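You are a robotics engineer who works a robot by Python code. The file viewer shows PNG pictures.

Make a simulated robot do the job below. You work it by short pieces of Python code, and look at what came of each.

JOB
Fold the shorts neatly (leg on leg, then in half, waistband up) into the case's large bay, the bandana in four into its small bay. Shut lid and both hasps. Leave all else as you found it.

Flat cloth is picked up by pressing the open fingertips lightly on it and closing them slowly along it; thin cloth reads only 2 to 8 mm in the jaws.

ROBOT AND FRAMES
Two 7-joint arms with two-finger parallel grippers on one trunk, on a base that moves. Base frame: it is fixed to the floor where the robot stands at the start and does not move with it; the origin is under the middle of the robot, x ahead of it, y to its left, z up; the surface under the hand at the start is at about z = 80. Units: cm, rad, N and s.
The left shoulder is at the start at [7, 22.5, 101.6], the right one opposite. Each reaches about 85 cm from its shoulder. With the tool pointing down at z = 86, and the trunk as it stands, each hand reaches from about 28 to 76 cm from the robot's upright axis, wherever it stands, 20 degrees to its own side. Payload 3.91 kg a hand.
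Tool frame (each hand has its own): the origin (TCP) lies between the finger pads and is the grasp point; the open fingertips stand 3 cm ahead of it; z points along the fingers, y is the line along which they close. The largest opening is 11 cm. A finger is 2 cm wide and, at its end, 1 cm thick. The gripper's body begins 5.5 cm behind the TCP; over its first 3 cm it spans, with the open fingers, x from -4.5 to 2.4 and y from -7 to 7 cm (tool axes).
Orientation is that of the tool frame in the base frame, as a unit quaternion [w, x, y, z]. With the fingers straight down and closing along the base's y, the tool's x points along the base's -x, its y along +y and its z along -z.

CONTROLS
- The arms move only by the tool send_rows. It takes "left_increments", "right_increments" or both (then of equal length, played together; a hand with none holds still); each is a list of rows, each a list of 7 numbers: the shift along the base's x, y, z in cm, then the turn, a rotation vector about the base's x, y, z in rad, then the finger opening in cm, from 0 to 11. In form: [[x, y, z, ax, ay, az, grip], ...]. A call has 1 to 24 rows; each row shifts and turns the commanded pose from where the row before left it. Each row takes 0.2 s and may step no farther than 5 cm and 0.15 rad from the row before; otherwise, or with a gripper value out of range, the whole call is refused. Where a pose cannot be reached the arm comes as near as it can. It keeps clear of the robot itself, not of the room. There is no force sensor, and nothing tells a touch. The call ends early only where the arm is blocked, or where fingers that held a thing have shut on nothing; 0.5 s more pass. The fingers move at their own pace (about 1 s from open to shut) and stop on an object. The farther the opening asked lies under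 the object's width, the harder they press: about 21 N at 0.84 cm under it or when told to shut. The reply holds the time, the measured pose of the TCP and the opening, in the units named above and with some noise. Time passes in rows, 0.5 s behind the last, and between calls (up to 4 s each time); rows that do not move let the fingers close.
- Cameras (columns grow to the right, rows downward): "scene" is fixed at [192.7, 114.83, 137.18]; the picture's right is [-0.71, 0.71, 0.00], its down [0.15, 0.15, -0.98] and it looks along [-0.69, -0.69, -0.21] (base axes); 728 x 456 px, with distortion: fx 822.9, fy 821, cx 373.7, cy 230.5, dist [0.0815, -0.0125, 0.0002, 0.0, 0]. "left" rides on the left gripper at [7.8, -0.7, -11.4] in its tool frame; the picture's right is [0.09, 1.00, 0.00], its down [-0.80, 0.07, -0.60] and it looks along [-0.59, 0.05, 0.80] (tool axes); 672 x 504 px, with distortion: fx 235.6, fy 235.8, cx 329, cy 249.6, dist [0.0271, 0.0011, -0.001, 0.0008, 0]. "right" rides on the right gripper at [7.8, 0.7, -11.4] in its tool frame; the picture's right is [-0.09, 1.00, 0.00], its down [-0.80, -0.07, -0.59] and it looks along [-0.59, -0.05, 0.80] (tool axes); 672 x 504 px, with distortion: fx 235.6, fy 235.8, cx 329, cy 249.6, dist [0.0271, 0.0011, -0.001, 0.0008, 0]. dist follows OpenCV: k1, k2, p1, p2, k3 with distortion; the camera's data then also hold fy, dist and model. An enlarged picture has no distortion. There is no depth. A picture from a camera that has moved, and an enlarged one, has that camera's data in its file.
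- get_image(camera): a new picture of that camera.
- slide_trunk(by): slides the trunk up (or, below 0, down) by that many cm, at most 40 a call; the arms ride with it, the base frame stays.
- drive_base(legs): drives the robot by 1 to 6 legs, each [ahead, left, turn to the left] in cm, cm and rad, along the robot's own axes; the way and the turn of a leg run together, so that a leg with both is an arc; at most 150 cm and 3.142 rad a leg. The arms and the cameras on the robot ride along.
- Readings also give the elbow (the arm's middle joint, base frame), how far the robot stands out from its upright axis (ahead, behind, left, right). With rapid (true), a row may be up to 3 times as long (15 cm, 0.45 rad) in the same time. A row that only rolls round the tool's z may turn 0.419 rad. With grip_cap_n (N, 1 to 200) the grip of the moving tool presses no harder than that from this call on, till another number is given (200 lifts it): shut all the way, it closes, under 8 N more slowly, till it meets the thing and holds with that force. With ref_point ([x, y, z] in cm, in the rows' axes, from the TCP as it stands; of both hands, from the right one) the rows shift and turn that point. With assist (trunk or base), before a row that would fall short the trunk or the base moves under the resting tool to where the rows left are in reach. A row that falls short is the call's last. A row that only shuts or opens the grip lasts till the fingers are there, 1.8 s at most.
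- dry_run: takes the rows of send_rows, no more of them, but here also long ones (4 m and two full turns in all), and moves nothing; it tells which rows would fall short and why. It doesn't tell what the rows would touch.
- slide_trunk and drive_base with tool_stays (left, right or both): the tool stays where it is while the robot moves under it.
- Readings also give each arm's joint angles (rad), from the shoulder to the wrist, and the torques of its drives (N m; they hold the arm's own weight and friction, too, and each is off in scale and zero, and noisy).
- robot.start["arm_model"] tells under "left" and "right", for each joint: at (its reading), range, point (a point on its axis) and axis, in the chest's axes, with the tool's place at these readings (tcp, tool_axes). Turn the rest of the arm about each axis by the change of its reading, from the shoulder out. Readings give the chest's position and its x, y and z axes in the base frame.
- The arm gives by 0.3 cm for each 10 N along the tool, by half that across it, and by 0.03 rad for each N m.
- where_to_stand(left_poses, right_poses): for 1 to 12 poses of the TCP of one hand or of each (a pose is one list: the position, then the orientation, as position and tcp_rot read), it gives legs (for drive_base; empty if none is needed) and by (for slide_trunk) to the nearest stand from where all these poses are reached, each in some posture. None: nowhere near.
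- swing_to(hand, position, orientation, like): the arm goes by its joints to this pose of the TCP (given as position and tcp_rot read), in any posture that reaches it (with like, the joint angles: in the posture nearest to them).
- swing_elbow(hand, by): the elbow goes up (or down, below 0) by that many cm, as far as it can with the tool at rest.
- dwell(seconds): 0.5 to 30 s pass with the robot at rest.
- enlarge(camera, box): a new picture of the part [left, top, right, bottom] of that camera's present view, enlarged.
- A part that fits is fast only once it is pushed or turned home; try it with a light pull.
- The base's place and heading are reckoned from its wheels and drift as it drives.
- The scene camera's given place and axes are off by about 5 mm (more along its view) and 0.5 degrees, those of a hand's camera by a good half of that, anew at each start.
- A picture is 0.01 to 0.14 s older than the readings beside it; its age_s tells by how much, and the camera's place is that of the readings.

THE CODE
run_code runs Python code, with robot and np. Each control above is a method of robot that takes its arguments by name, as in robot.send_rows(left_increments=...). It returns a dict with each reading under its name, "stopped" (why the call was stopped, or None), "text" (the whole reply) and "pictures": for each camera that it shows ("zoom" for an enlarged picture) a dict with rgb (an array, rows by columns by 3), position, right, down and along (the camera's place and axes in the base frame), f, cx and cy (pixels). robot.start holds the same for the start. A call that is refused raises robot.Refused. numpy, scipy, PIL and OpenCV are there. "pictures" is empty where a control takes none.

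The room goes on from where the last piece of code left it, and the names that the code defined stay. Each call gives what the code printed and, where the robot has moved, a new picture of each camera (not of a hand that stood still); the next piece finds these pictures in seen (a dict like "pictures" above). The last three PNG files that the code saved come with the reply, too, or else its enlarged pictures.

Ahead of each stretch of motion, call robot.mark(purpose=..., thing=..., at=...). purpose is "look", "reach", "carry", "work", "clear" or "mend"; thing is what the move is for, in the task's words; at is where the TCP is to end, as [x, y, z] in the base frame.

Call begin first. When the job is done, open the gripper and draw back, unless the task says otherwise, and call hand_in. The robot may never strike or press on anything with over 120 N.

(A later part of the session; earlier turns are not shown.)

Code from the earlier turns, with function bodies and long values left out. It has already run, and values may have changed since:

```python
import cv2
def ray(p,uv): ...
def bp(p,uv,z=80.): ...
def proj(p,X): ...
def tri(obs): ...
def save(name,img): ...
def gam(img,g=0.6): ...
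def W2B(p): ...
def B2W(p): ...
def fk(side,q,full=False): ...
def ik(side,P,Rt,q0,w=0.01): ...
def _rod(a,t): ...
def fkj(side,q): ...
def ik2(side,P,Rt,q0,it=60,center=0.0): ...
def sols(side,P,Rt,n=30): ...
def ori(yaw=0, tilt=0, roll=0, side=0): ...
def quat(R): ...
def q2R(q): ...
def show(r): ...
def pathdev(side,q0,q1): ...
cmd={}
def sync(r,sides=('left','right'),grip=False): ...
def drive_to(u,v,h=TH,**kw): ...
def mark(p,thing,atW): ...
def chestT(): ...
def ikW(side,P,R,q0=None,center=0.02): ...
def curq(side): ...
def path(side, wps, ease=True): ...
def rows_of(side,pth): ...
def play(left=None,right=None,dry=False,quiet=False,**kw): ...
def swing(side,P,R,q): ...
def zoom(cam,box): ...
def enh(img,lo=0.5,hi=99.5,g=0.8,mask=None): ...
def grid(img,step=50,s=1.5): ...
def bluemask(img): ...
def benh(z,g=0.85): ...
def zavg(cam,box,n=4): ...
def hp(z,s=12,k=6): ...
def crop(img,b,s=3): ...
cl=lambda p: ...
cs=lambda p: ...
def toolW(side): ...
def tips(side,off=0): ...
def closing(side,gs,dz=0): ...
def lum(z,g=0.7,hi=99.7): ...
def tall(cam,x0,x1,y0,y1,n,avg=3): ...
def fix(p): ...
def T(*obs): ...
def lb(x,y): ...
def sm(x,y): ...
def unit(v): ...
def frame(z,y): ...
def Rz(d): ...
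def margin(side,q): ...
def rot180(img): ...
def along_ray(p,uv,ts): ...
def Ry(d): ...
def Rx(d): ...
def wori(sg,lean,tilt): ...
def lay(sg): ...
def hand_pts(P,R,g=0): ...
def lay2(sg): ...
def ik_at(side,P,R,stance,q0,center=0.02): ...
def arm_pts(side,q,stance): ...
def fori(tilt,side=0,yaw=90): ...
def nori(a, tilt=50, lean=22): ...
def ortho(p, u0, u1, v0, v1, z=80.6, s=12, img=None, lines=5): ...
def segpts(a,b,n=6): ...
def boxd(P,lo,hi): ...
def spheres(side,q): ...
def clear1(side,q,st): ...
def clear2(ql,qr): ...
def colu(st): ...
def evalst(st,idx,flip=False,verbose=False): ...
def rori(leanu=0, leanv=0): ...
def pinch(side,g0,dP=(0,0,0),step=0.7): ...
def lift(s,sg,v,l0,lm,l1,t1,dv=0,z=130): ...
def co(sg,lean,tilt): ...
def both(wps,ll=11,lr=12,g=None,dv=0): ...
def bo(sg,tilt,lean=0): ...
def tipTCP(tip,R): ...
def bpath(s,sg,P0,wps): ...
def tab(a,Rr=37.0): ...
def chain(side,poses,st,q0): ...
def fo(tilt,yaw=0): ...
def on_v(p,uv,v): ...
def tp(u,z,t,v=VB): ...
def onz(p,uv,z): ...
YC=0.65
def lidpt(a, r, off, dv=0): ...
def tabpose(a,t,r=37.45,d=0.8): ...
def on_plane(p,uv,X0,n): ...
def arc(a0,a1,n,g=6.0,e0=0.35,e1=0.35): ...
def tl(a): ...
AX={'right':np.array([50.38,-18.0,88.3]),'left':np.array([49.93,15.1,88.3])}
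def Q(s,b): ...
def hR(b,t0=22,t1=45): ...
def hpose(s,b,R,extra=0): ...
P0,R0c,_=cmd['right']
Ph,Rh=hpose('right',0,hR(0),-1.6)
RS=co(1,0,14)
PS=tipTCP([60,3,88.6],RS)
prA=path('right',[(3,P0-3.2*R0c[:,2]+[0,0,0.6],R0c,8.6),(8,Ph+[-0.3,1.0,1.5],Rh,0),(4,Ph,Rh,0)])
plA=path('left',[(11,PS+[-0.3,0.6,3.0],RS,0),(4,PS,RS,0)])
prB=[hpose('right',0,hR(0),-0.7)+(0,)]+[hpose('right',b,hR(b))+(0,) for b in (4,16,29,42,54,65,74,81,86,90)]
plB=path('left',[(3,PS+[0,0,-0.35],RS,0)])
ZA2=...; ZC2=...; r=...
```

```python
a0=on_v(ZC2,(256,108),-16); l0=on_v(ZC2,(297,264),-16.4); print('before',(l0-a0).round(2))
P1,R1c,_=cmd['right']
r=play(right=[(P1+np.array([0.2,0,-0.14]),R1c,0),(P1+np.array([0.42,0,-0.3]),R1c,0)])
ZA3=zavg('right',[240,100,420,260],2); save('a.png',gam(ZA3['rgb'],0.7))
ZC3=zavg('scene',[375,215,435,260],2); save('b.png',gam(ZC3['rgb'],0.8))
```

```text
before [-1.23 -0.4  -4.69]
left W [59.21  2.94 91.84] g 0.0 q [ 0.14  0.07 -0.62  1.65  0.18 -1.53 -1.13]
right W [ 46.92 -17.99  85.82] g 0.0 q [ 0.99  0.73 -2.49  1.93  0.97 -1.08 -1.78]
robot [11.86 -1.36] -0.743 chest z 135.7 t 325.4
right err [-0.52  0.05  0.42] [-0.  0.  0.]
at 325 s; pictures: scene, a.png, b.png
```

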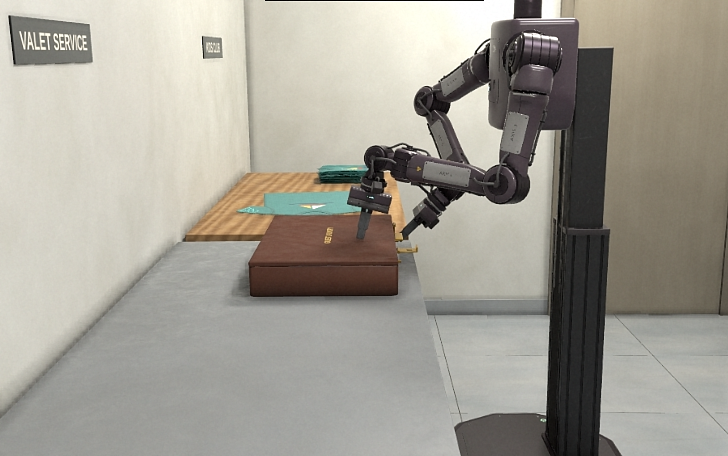

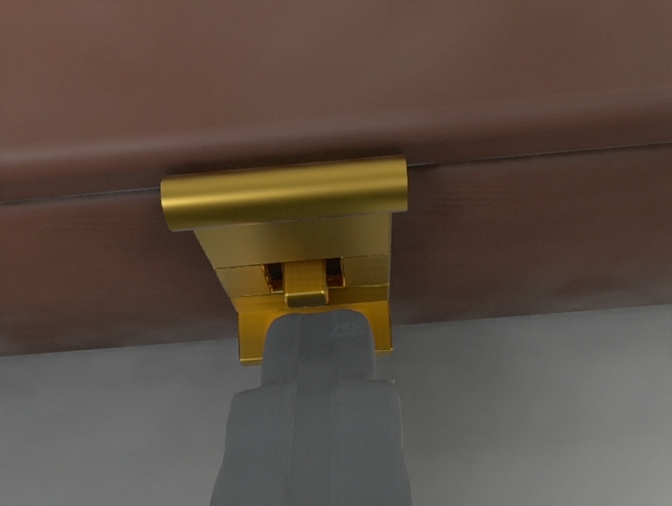

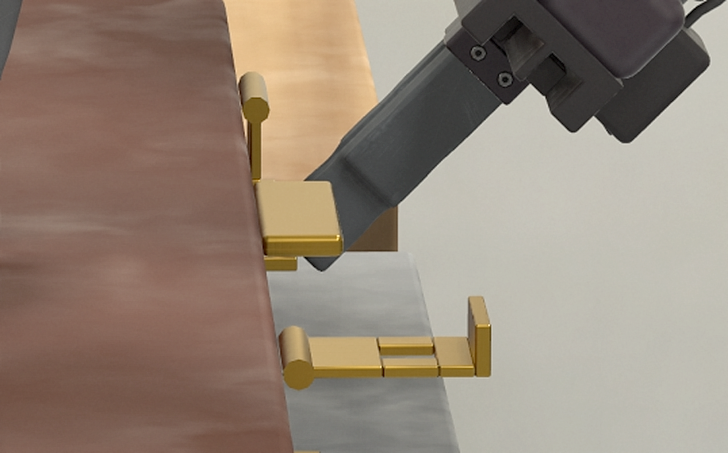

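```python
def hL(b,t0=22,t1=45): return co(1,0,np.interp(b,[0,90],[t0,t1]))
P1,R1c,_=cmd['right']; P2,R2c,_=cmd['left']
RSr=fo(22,YC); PSr=tipTCP([58,-13,88.8+0.37-0.65],RSr)
prC=path('right',[(3,P1-3.2*R1c[:,2],R1c,0),(4,tipTCP([48,-17,91.5],fo(34,YC)),fo(34,YC),0),(4,PSr+[-1.0,-0.4,3.2],RSr,0),(4,PSr,RSr,0)])
Pl,Rl=hpose('left',0,hL(0),-1.6)
plC=path('left',[(3,P2+[-0.4,0.3,3.6],R2c,0),(8,Pl+[0.8,-1.2,1.6],Rl,0),(4,Pl,Rl,0)])
plD=[hpose('left',0,hL(0),-0.7)+(0,)]+[hpose('left',b,hL(b))+(0,) for b in (4,16,29,42,54,65,74,81,86,90)]
print(np.array([(P+3*R[:,2]).round(1) for P,R,g in prC]))
r=play(left=plC,right=prC,dry=True)
r=play(left=plC[::2]+plD,right=prC[::2],dry=True,rapid=True)
```

```text
[[ 48.9 -18.   83.8]
 [ 47.8 -18.   84.6]
 [ 47.3 -18.   85.5]
 [ 47.3 -18.   87. ]
 [ 47.5 -17.7  88.9]
 [ 47.7 -17.4  90.7]
 [ 48.  -17.   91.5]
 [ 49.5 -16.2  91.6]
 [ 52.5 -15.1  91.7]
 [ 55.4 -14.   91.7]
 [ 57.  -13.4  91.7]
 [ 57.4 -13.2  91.3]
 [ 57.7 -13.1  90.3]
 [ 57.9 -13.   89.2]
 [ 58.  -13.   88.5]]
DRY: every row is in reach
DRY: every row is in reach
at 325 s; pictures: scene
```

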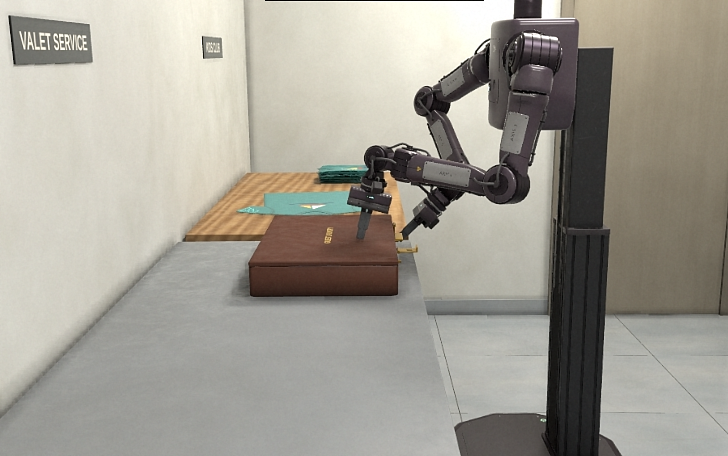

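```python
mark('reach','left hasp',Pl)
r=play(left=plC,right=prC)
ZC4=zavg('scene',[375,215,445,275],2); save('b.png',gam(ZC4['rgb'],0.8))
ZA4=zavg('left',[240,120,440,280],2); save('a.png',gam(ZA4['rgb'],0.7))
```

```text
left W [43.47 15.   93.9 ] g 0.0 q [-0.5   0.56 -0.5   2.32  0.25 -1.31 -1.08]
right W [ 56.95 -12.88  91.85] g 0.0 q [ 0.52  0.64 -0.95  1.82 -1.16 -1.06 -1.02]
robot [11.87 -1.36] -0.743 chest z 135.6 t 329.7
left err [-0.02 -0.02  0.09] [0. 0. 0.]
right err [0.07 0.13 0.55] [-0. -0. -0.]
at 330 s; pictures: scene, right, left, b.png, a.png
```

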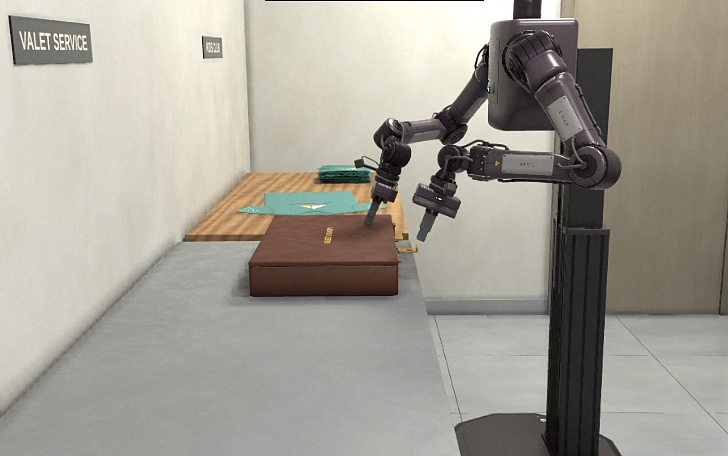

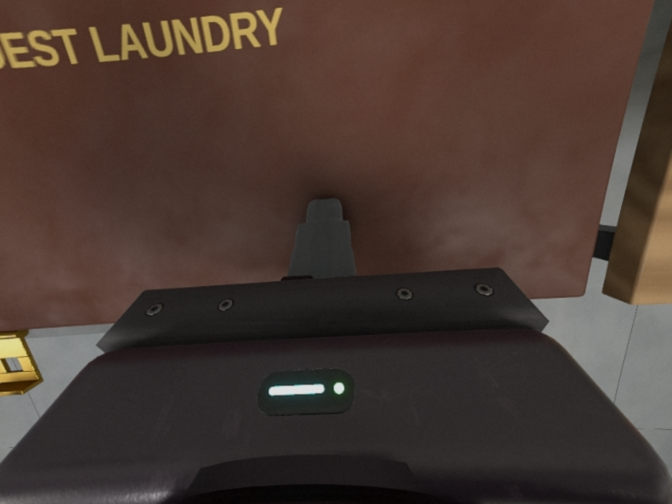

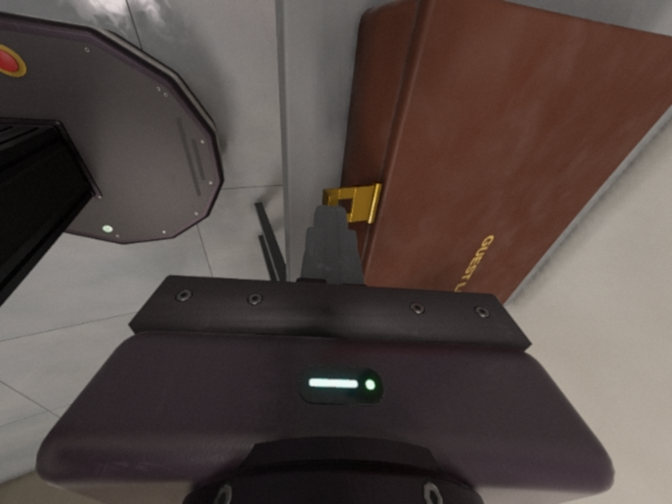

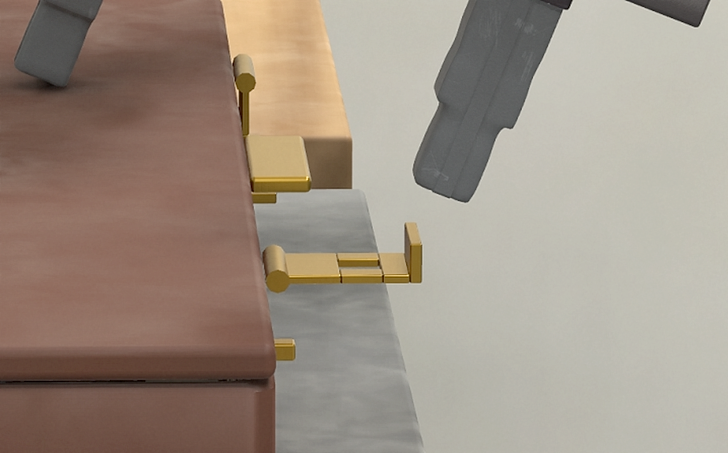

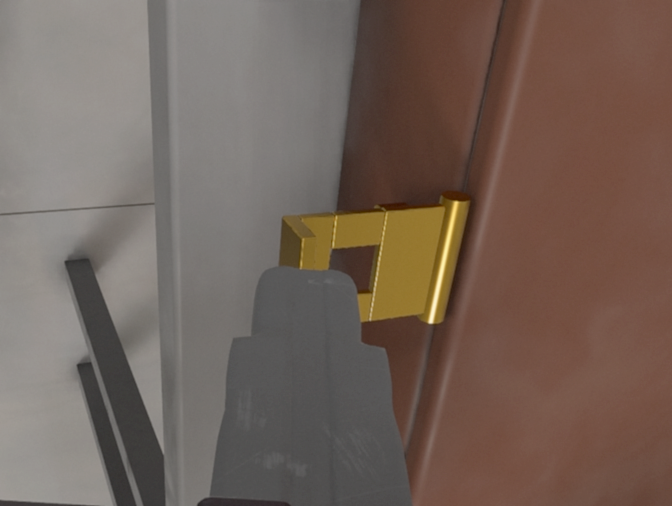

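```python
Pf,Rf,_=plD[-1]
plE=plD+[(Pf+np.array([0.2,0,-0.14]),Rf,0),(Pf+np.array([0.38,0,-0.27]),Rf,0)]
r=play(left=plE,dry=True)
if 'every row' in r['text']:
    mark('work','left hasp',plE[-1][0])
    r=play(left=plE)
    ZC5=zavg('scene',[375,228,435,278],2); save('b.png',gam(ZC5['rgb'],0.8))
    ZA5=zavg('left',[260,120,460,280],2); save('a.png',gam(ZA5['rgb'],0.7))
```

```text
DRY: every row is in reach
left W [46.49 15.04 85.8 ] g 0.0 q [-0.35  0.66 -0.87  1.95  0.72 -0.65 -1.13]
right W [ 56.94 -12.87  91.85] g 0.0 q [ 0.5   0.64 -0.93  1.82 -1.15 -1.07 -1.04]
robot [11.87 -1.36] -0.743 chest z 135.59 t 332.5
left err [-0.46 -0.02  0.37] [ 0. -0. -0.]
at 333 s; pictures: scene, left, b.png, a.png
```

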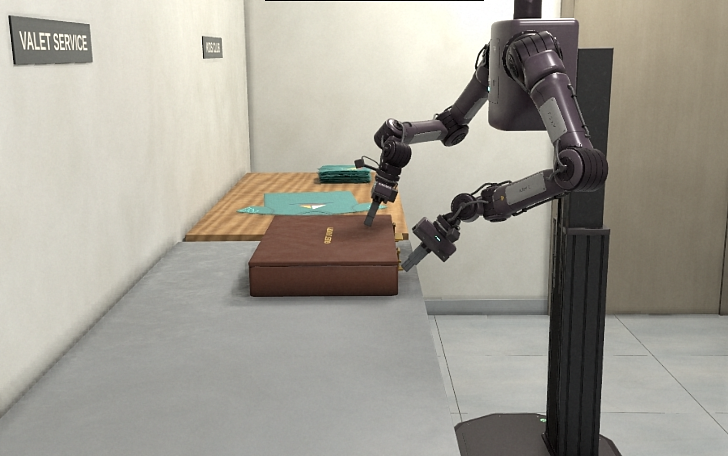

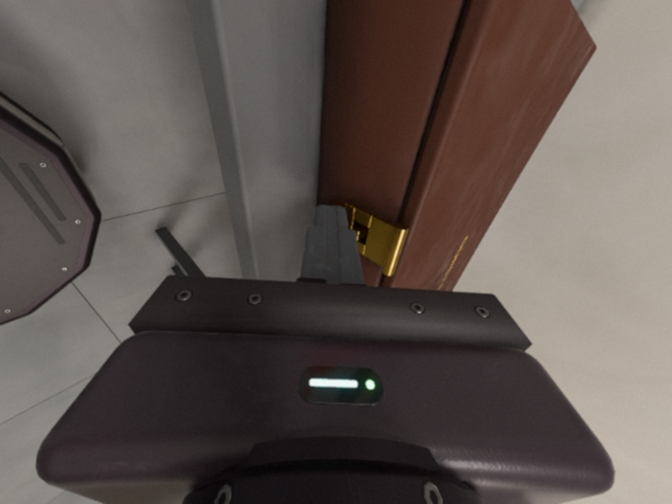

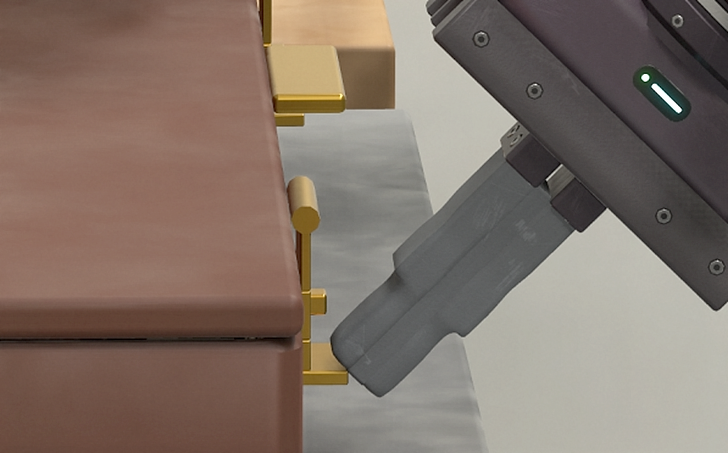

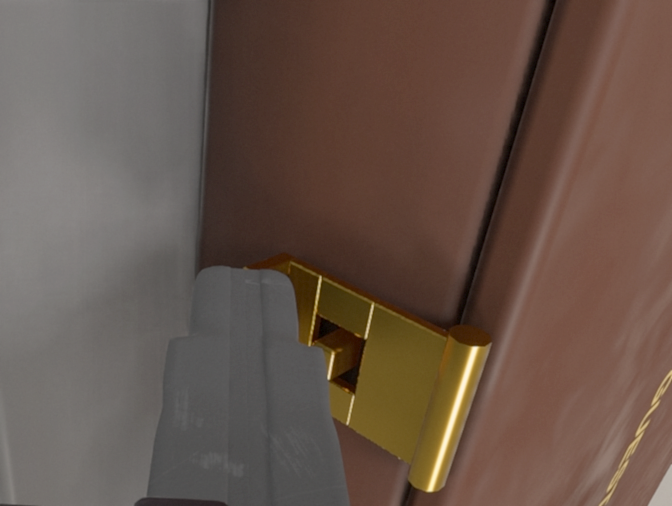

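```python
P1,R1c,_=cmd['right']; P2,R2c,_=cmd['left']
PLe=np.array([41.5,19,98.0]); PRe=np.array([51,-17,104.0])
plF=path('left',[(3,P2-3.6*R2c[:,2],R2c,0),(8,PLe,co(1,0,22),7)])
prF=path('right',[(3,P1+[-0.6,0,3.2],R1c,0),(8,PRe,fo(18,YC),7)])
r=play(left=plF,right=prF,dry=True)
if 'every row' in r['text']:
    mark('clear','case',PLe)
    r=play(left=plF,right=prF)
    ZC6=zavg('scene',[365,220,435,280],3); save('a.png',gam(ZC6['rgb'],0.8))
    z=zavg('scene',[170,150,450,325],2); save('b.png',z['rgb'])
```

```text
DRY: every row is in reach
left W [41.55 19.01 98.04] g 7.01 q [-0.76  0.32 -0.09  2.5  -0.17 -1.32 -1.08]
right W [ 51.11 -16.94 103.99] g 7.01 q [ 1.34  0.89 -1.57  2.27 -1.46 -0.53 -0.22]
robot [11.87 -1.35] -0.743 chest z 135.6 t 335.7
left err [0.05 0.01 0.04] [ 0.    0.01 -0.  ]
right err [ 0.11  0.06 -0.01] [-0. -0. -0.]
at 336 s; pictures: scene, right, left, a.png, b.png
```

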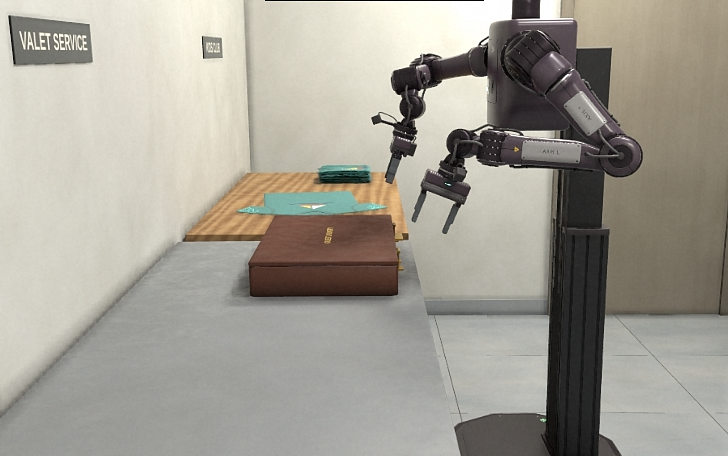

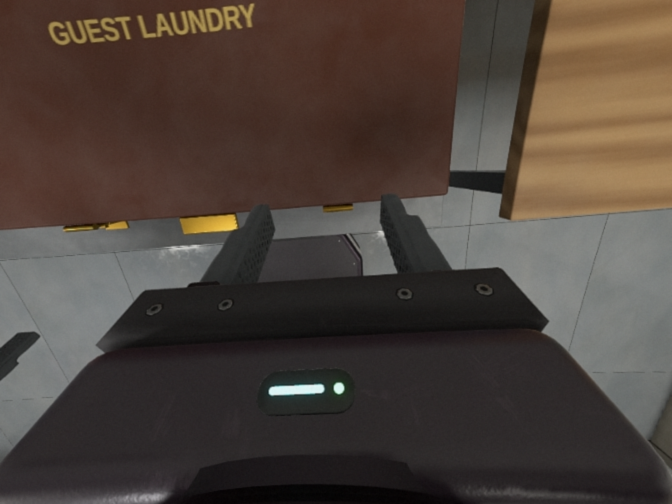

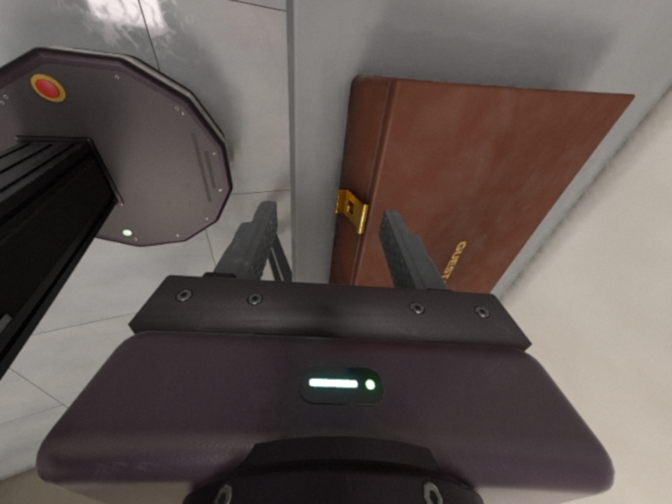

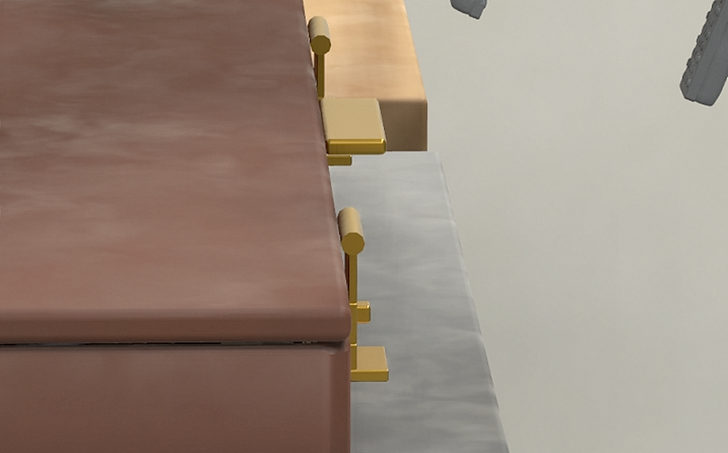

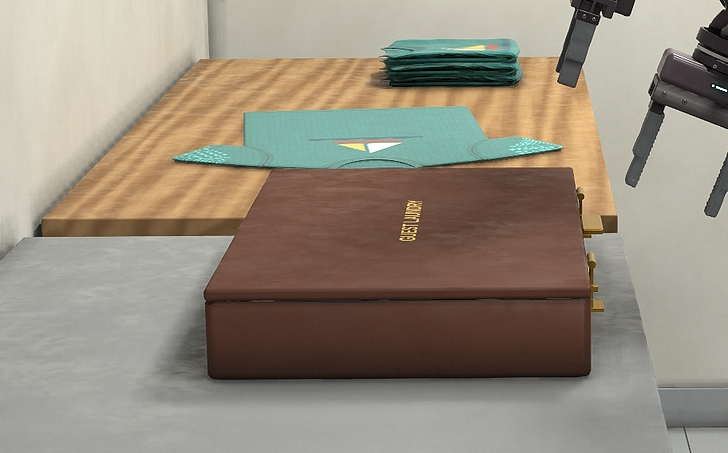

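```python
s0=robot.start['pictures']['scene']['rgb']; s1=robot.get_image(camera='scene')['pictures']['scene']['rgb']
save('a.png',np.vstack([cv2.resize(np.ascontiguousarray(s[140:370,170:460]),None,fx=2.2,fy=2.2,interpolation=cv2.INTER_CUBIC) for s in (s0,s1)]))
```

```text
at 336 s; pictures: a.png
```

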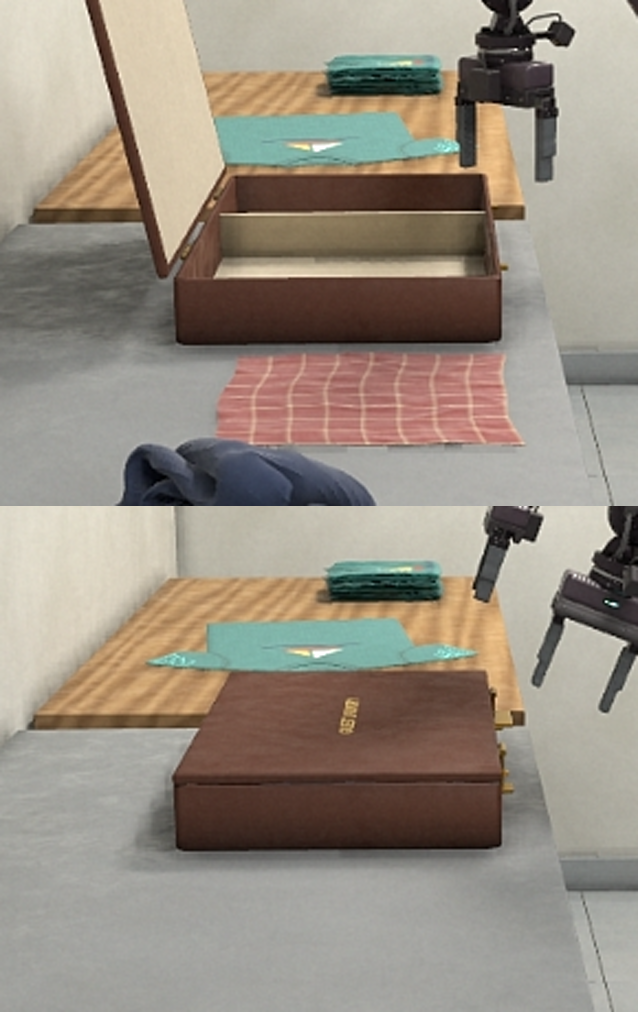

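Request:
hand_in()

```text
Handed in.
```

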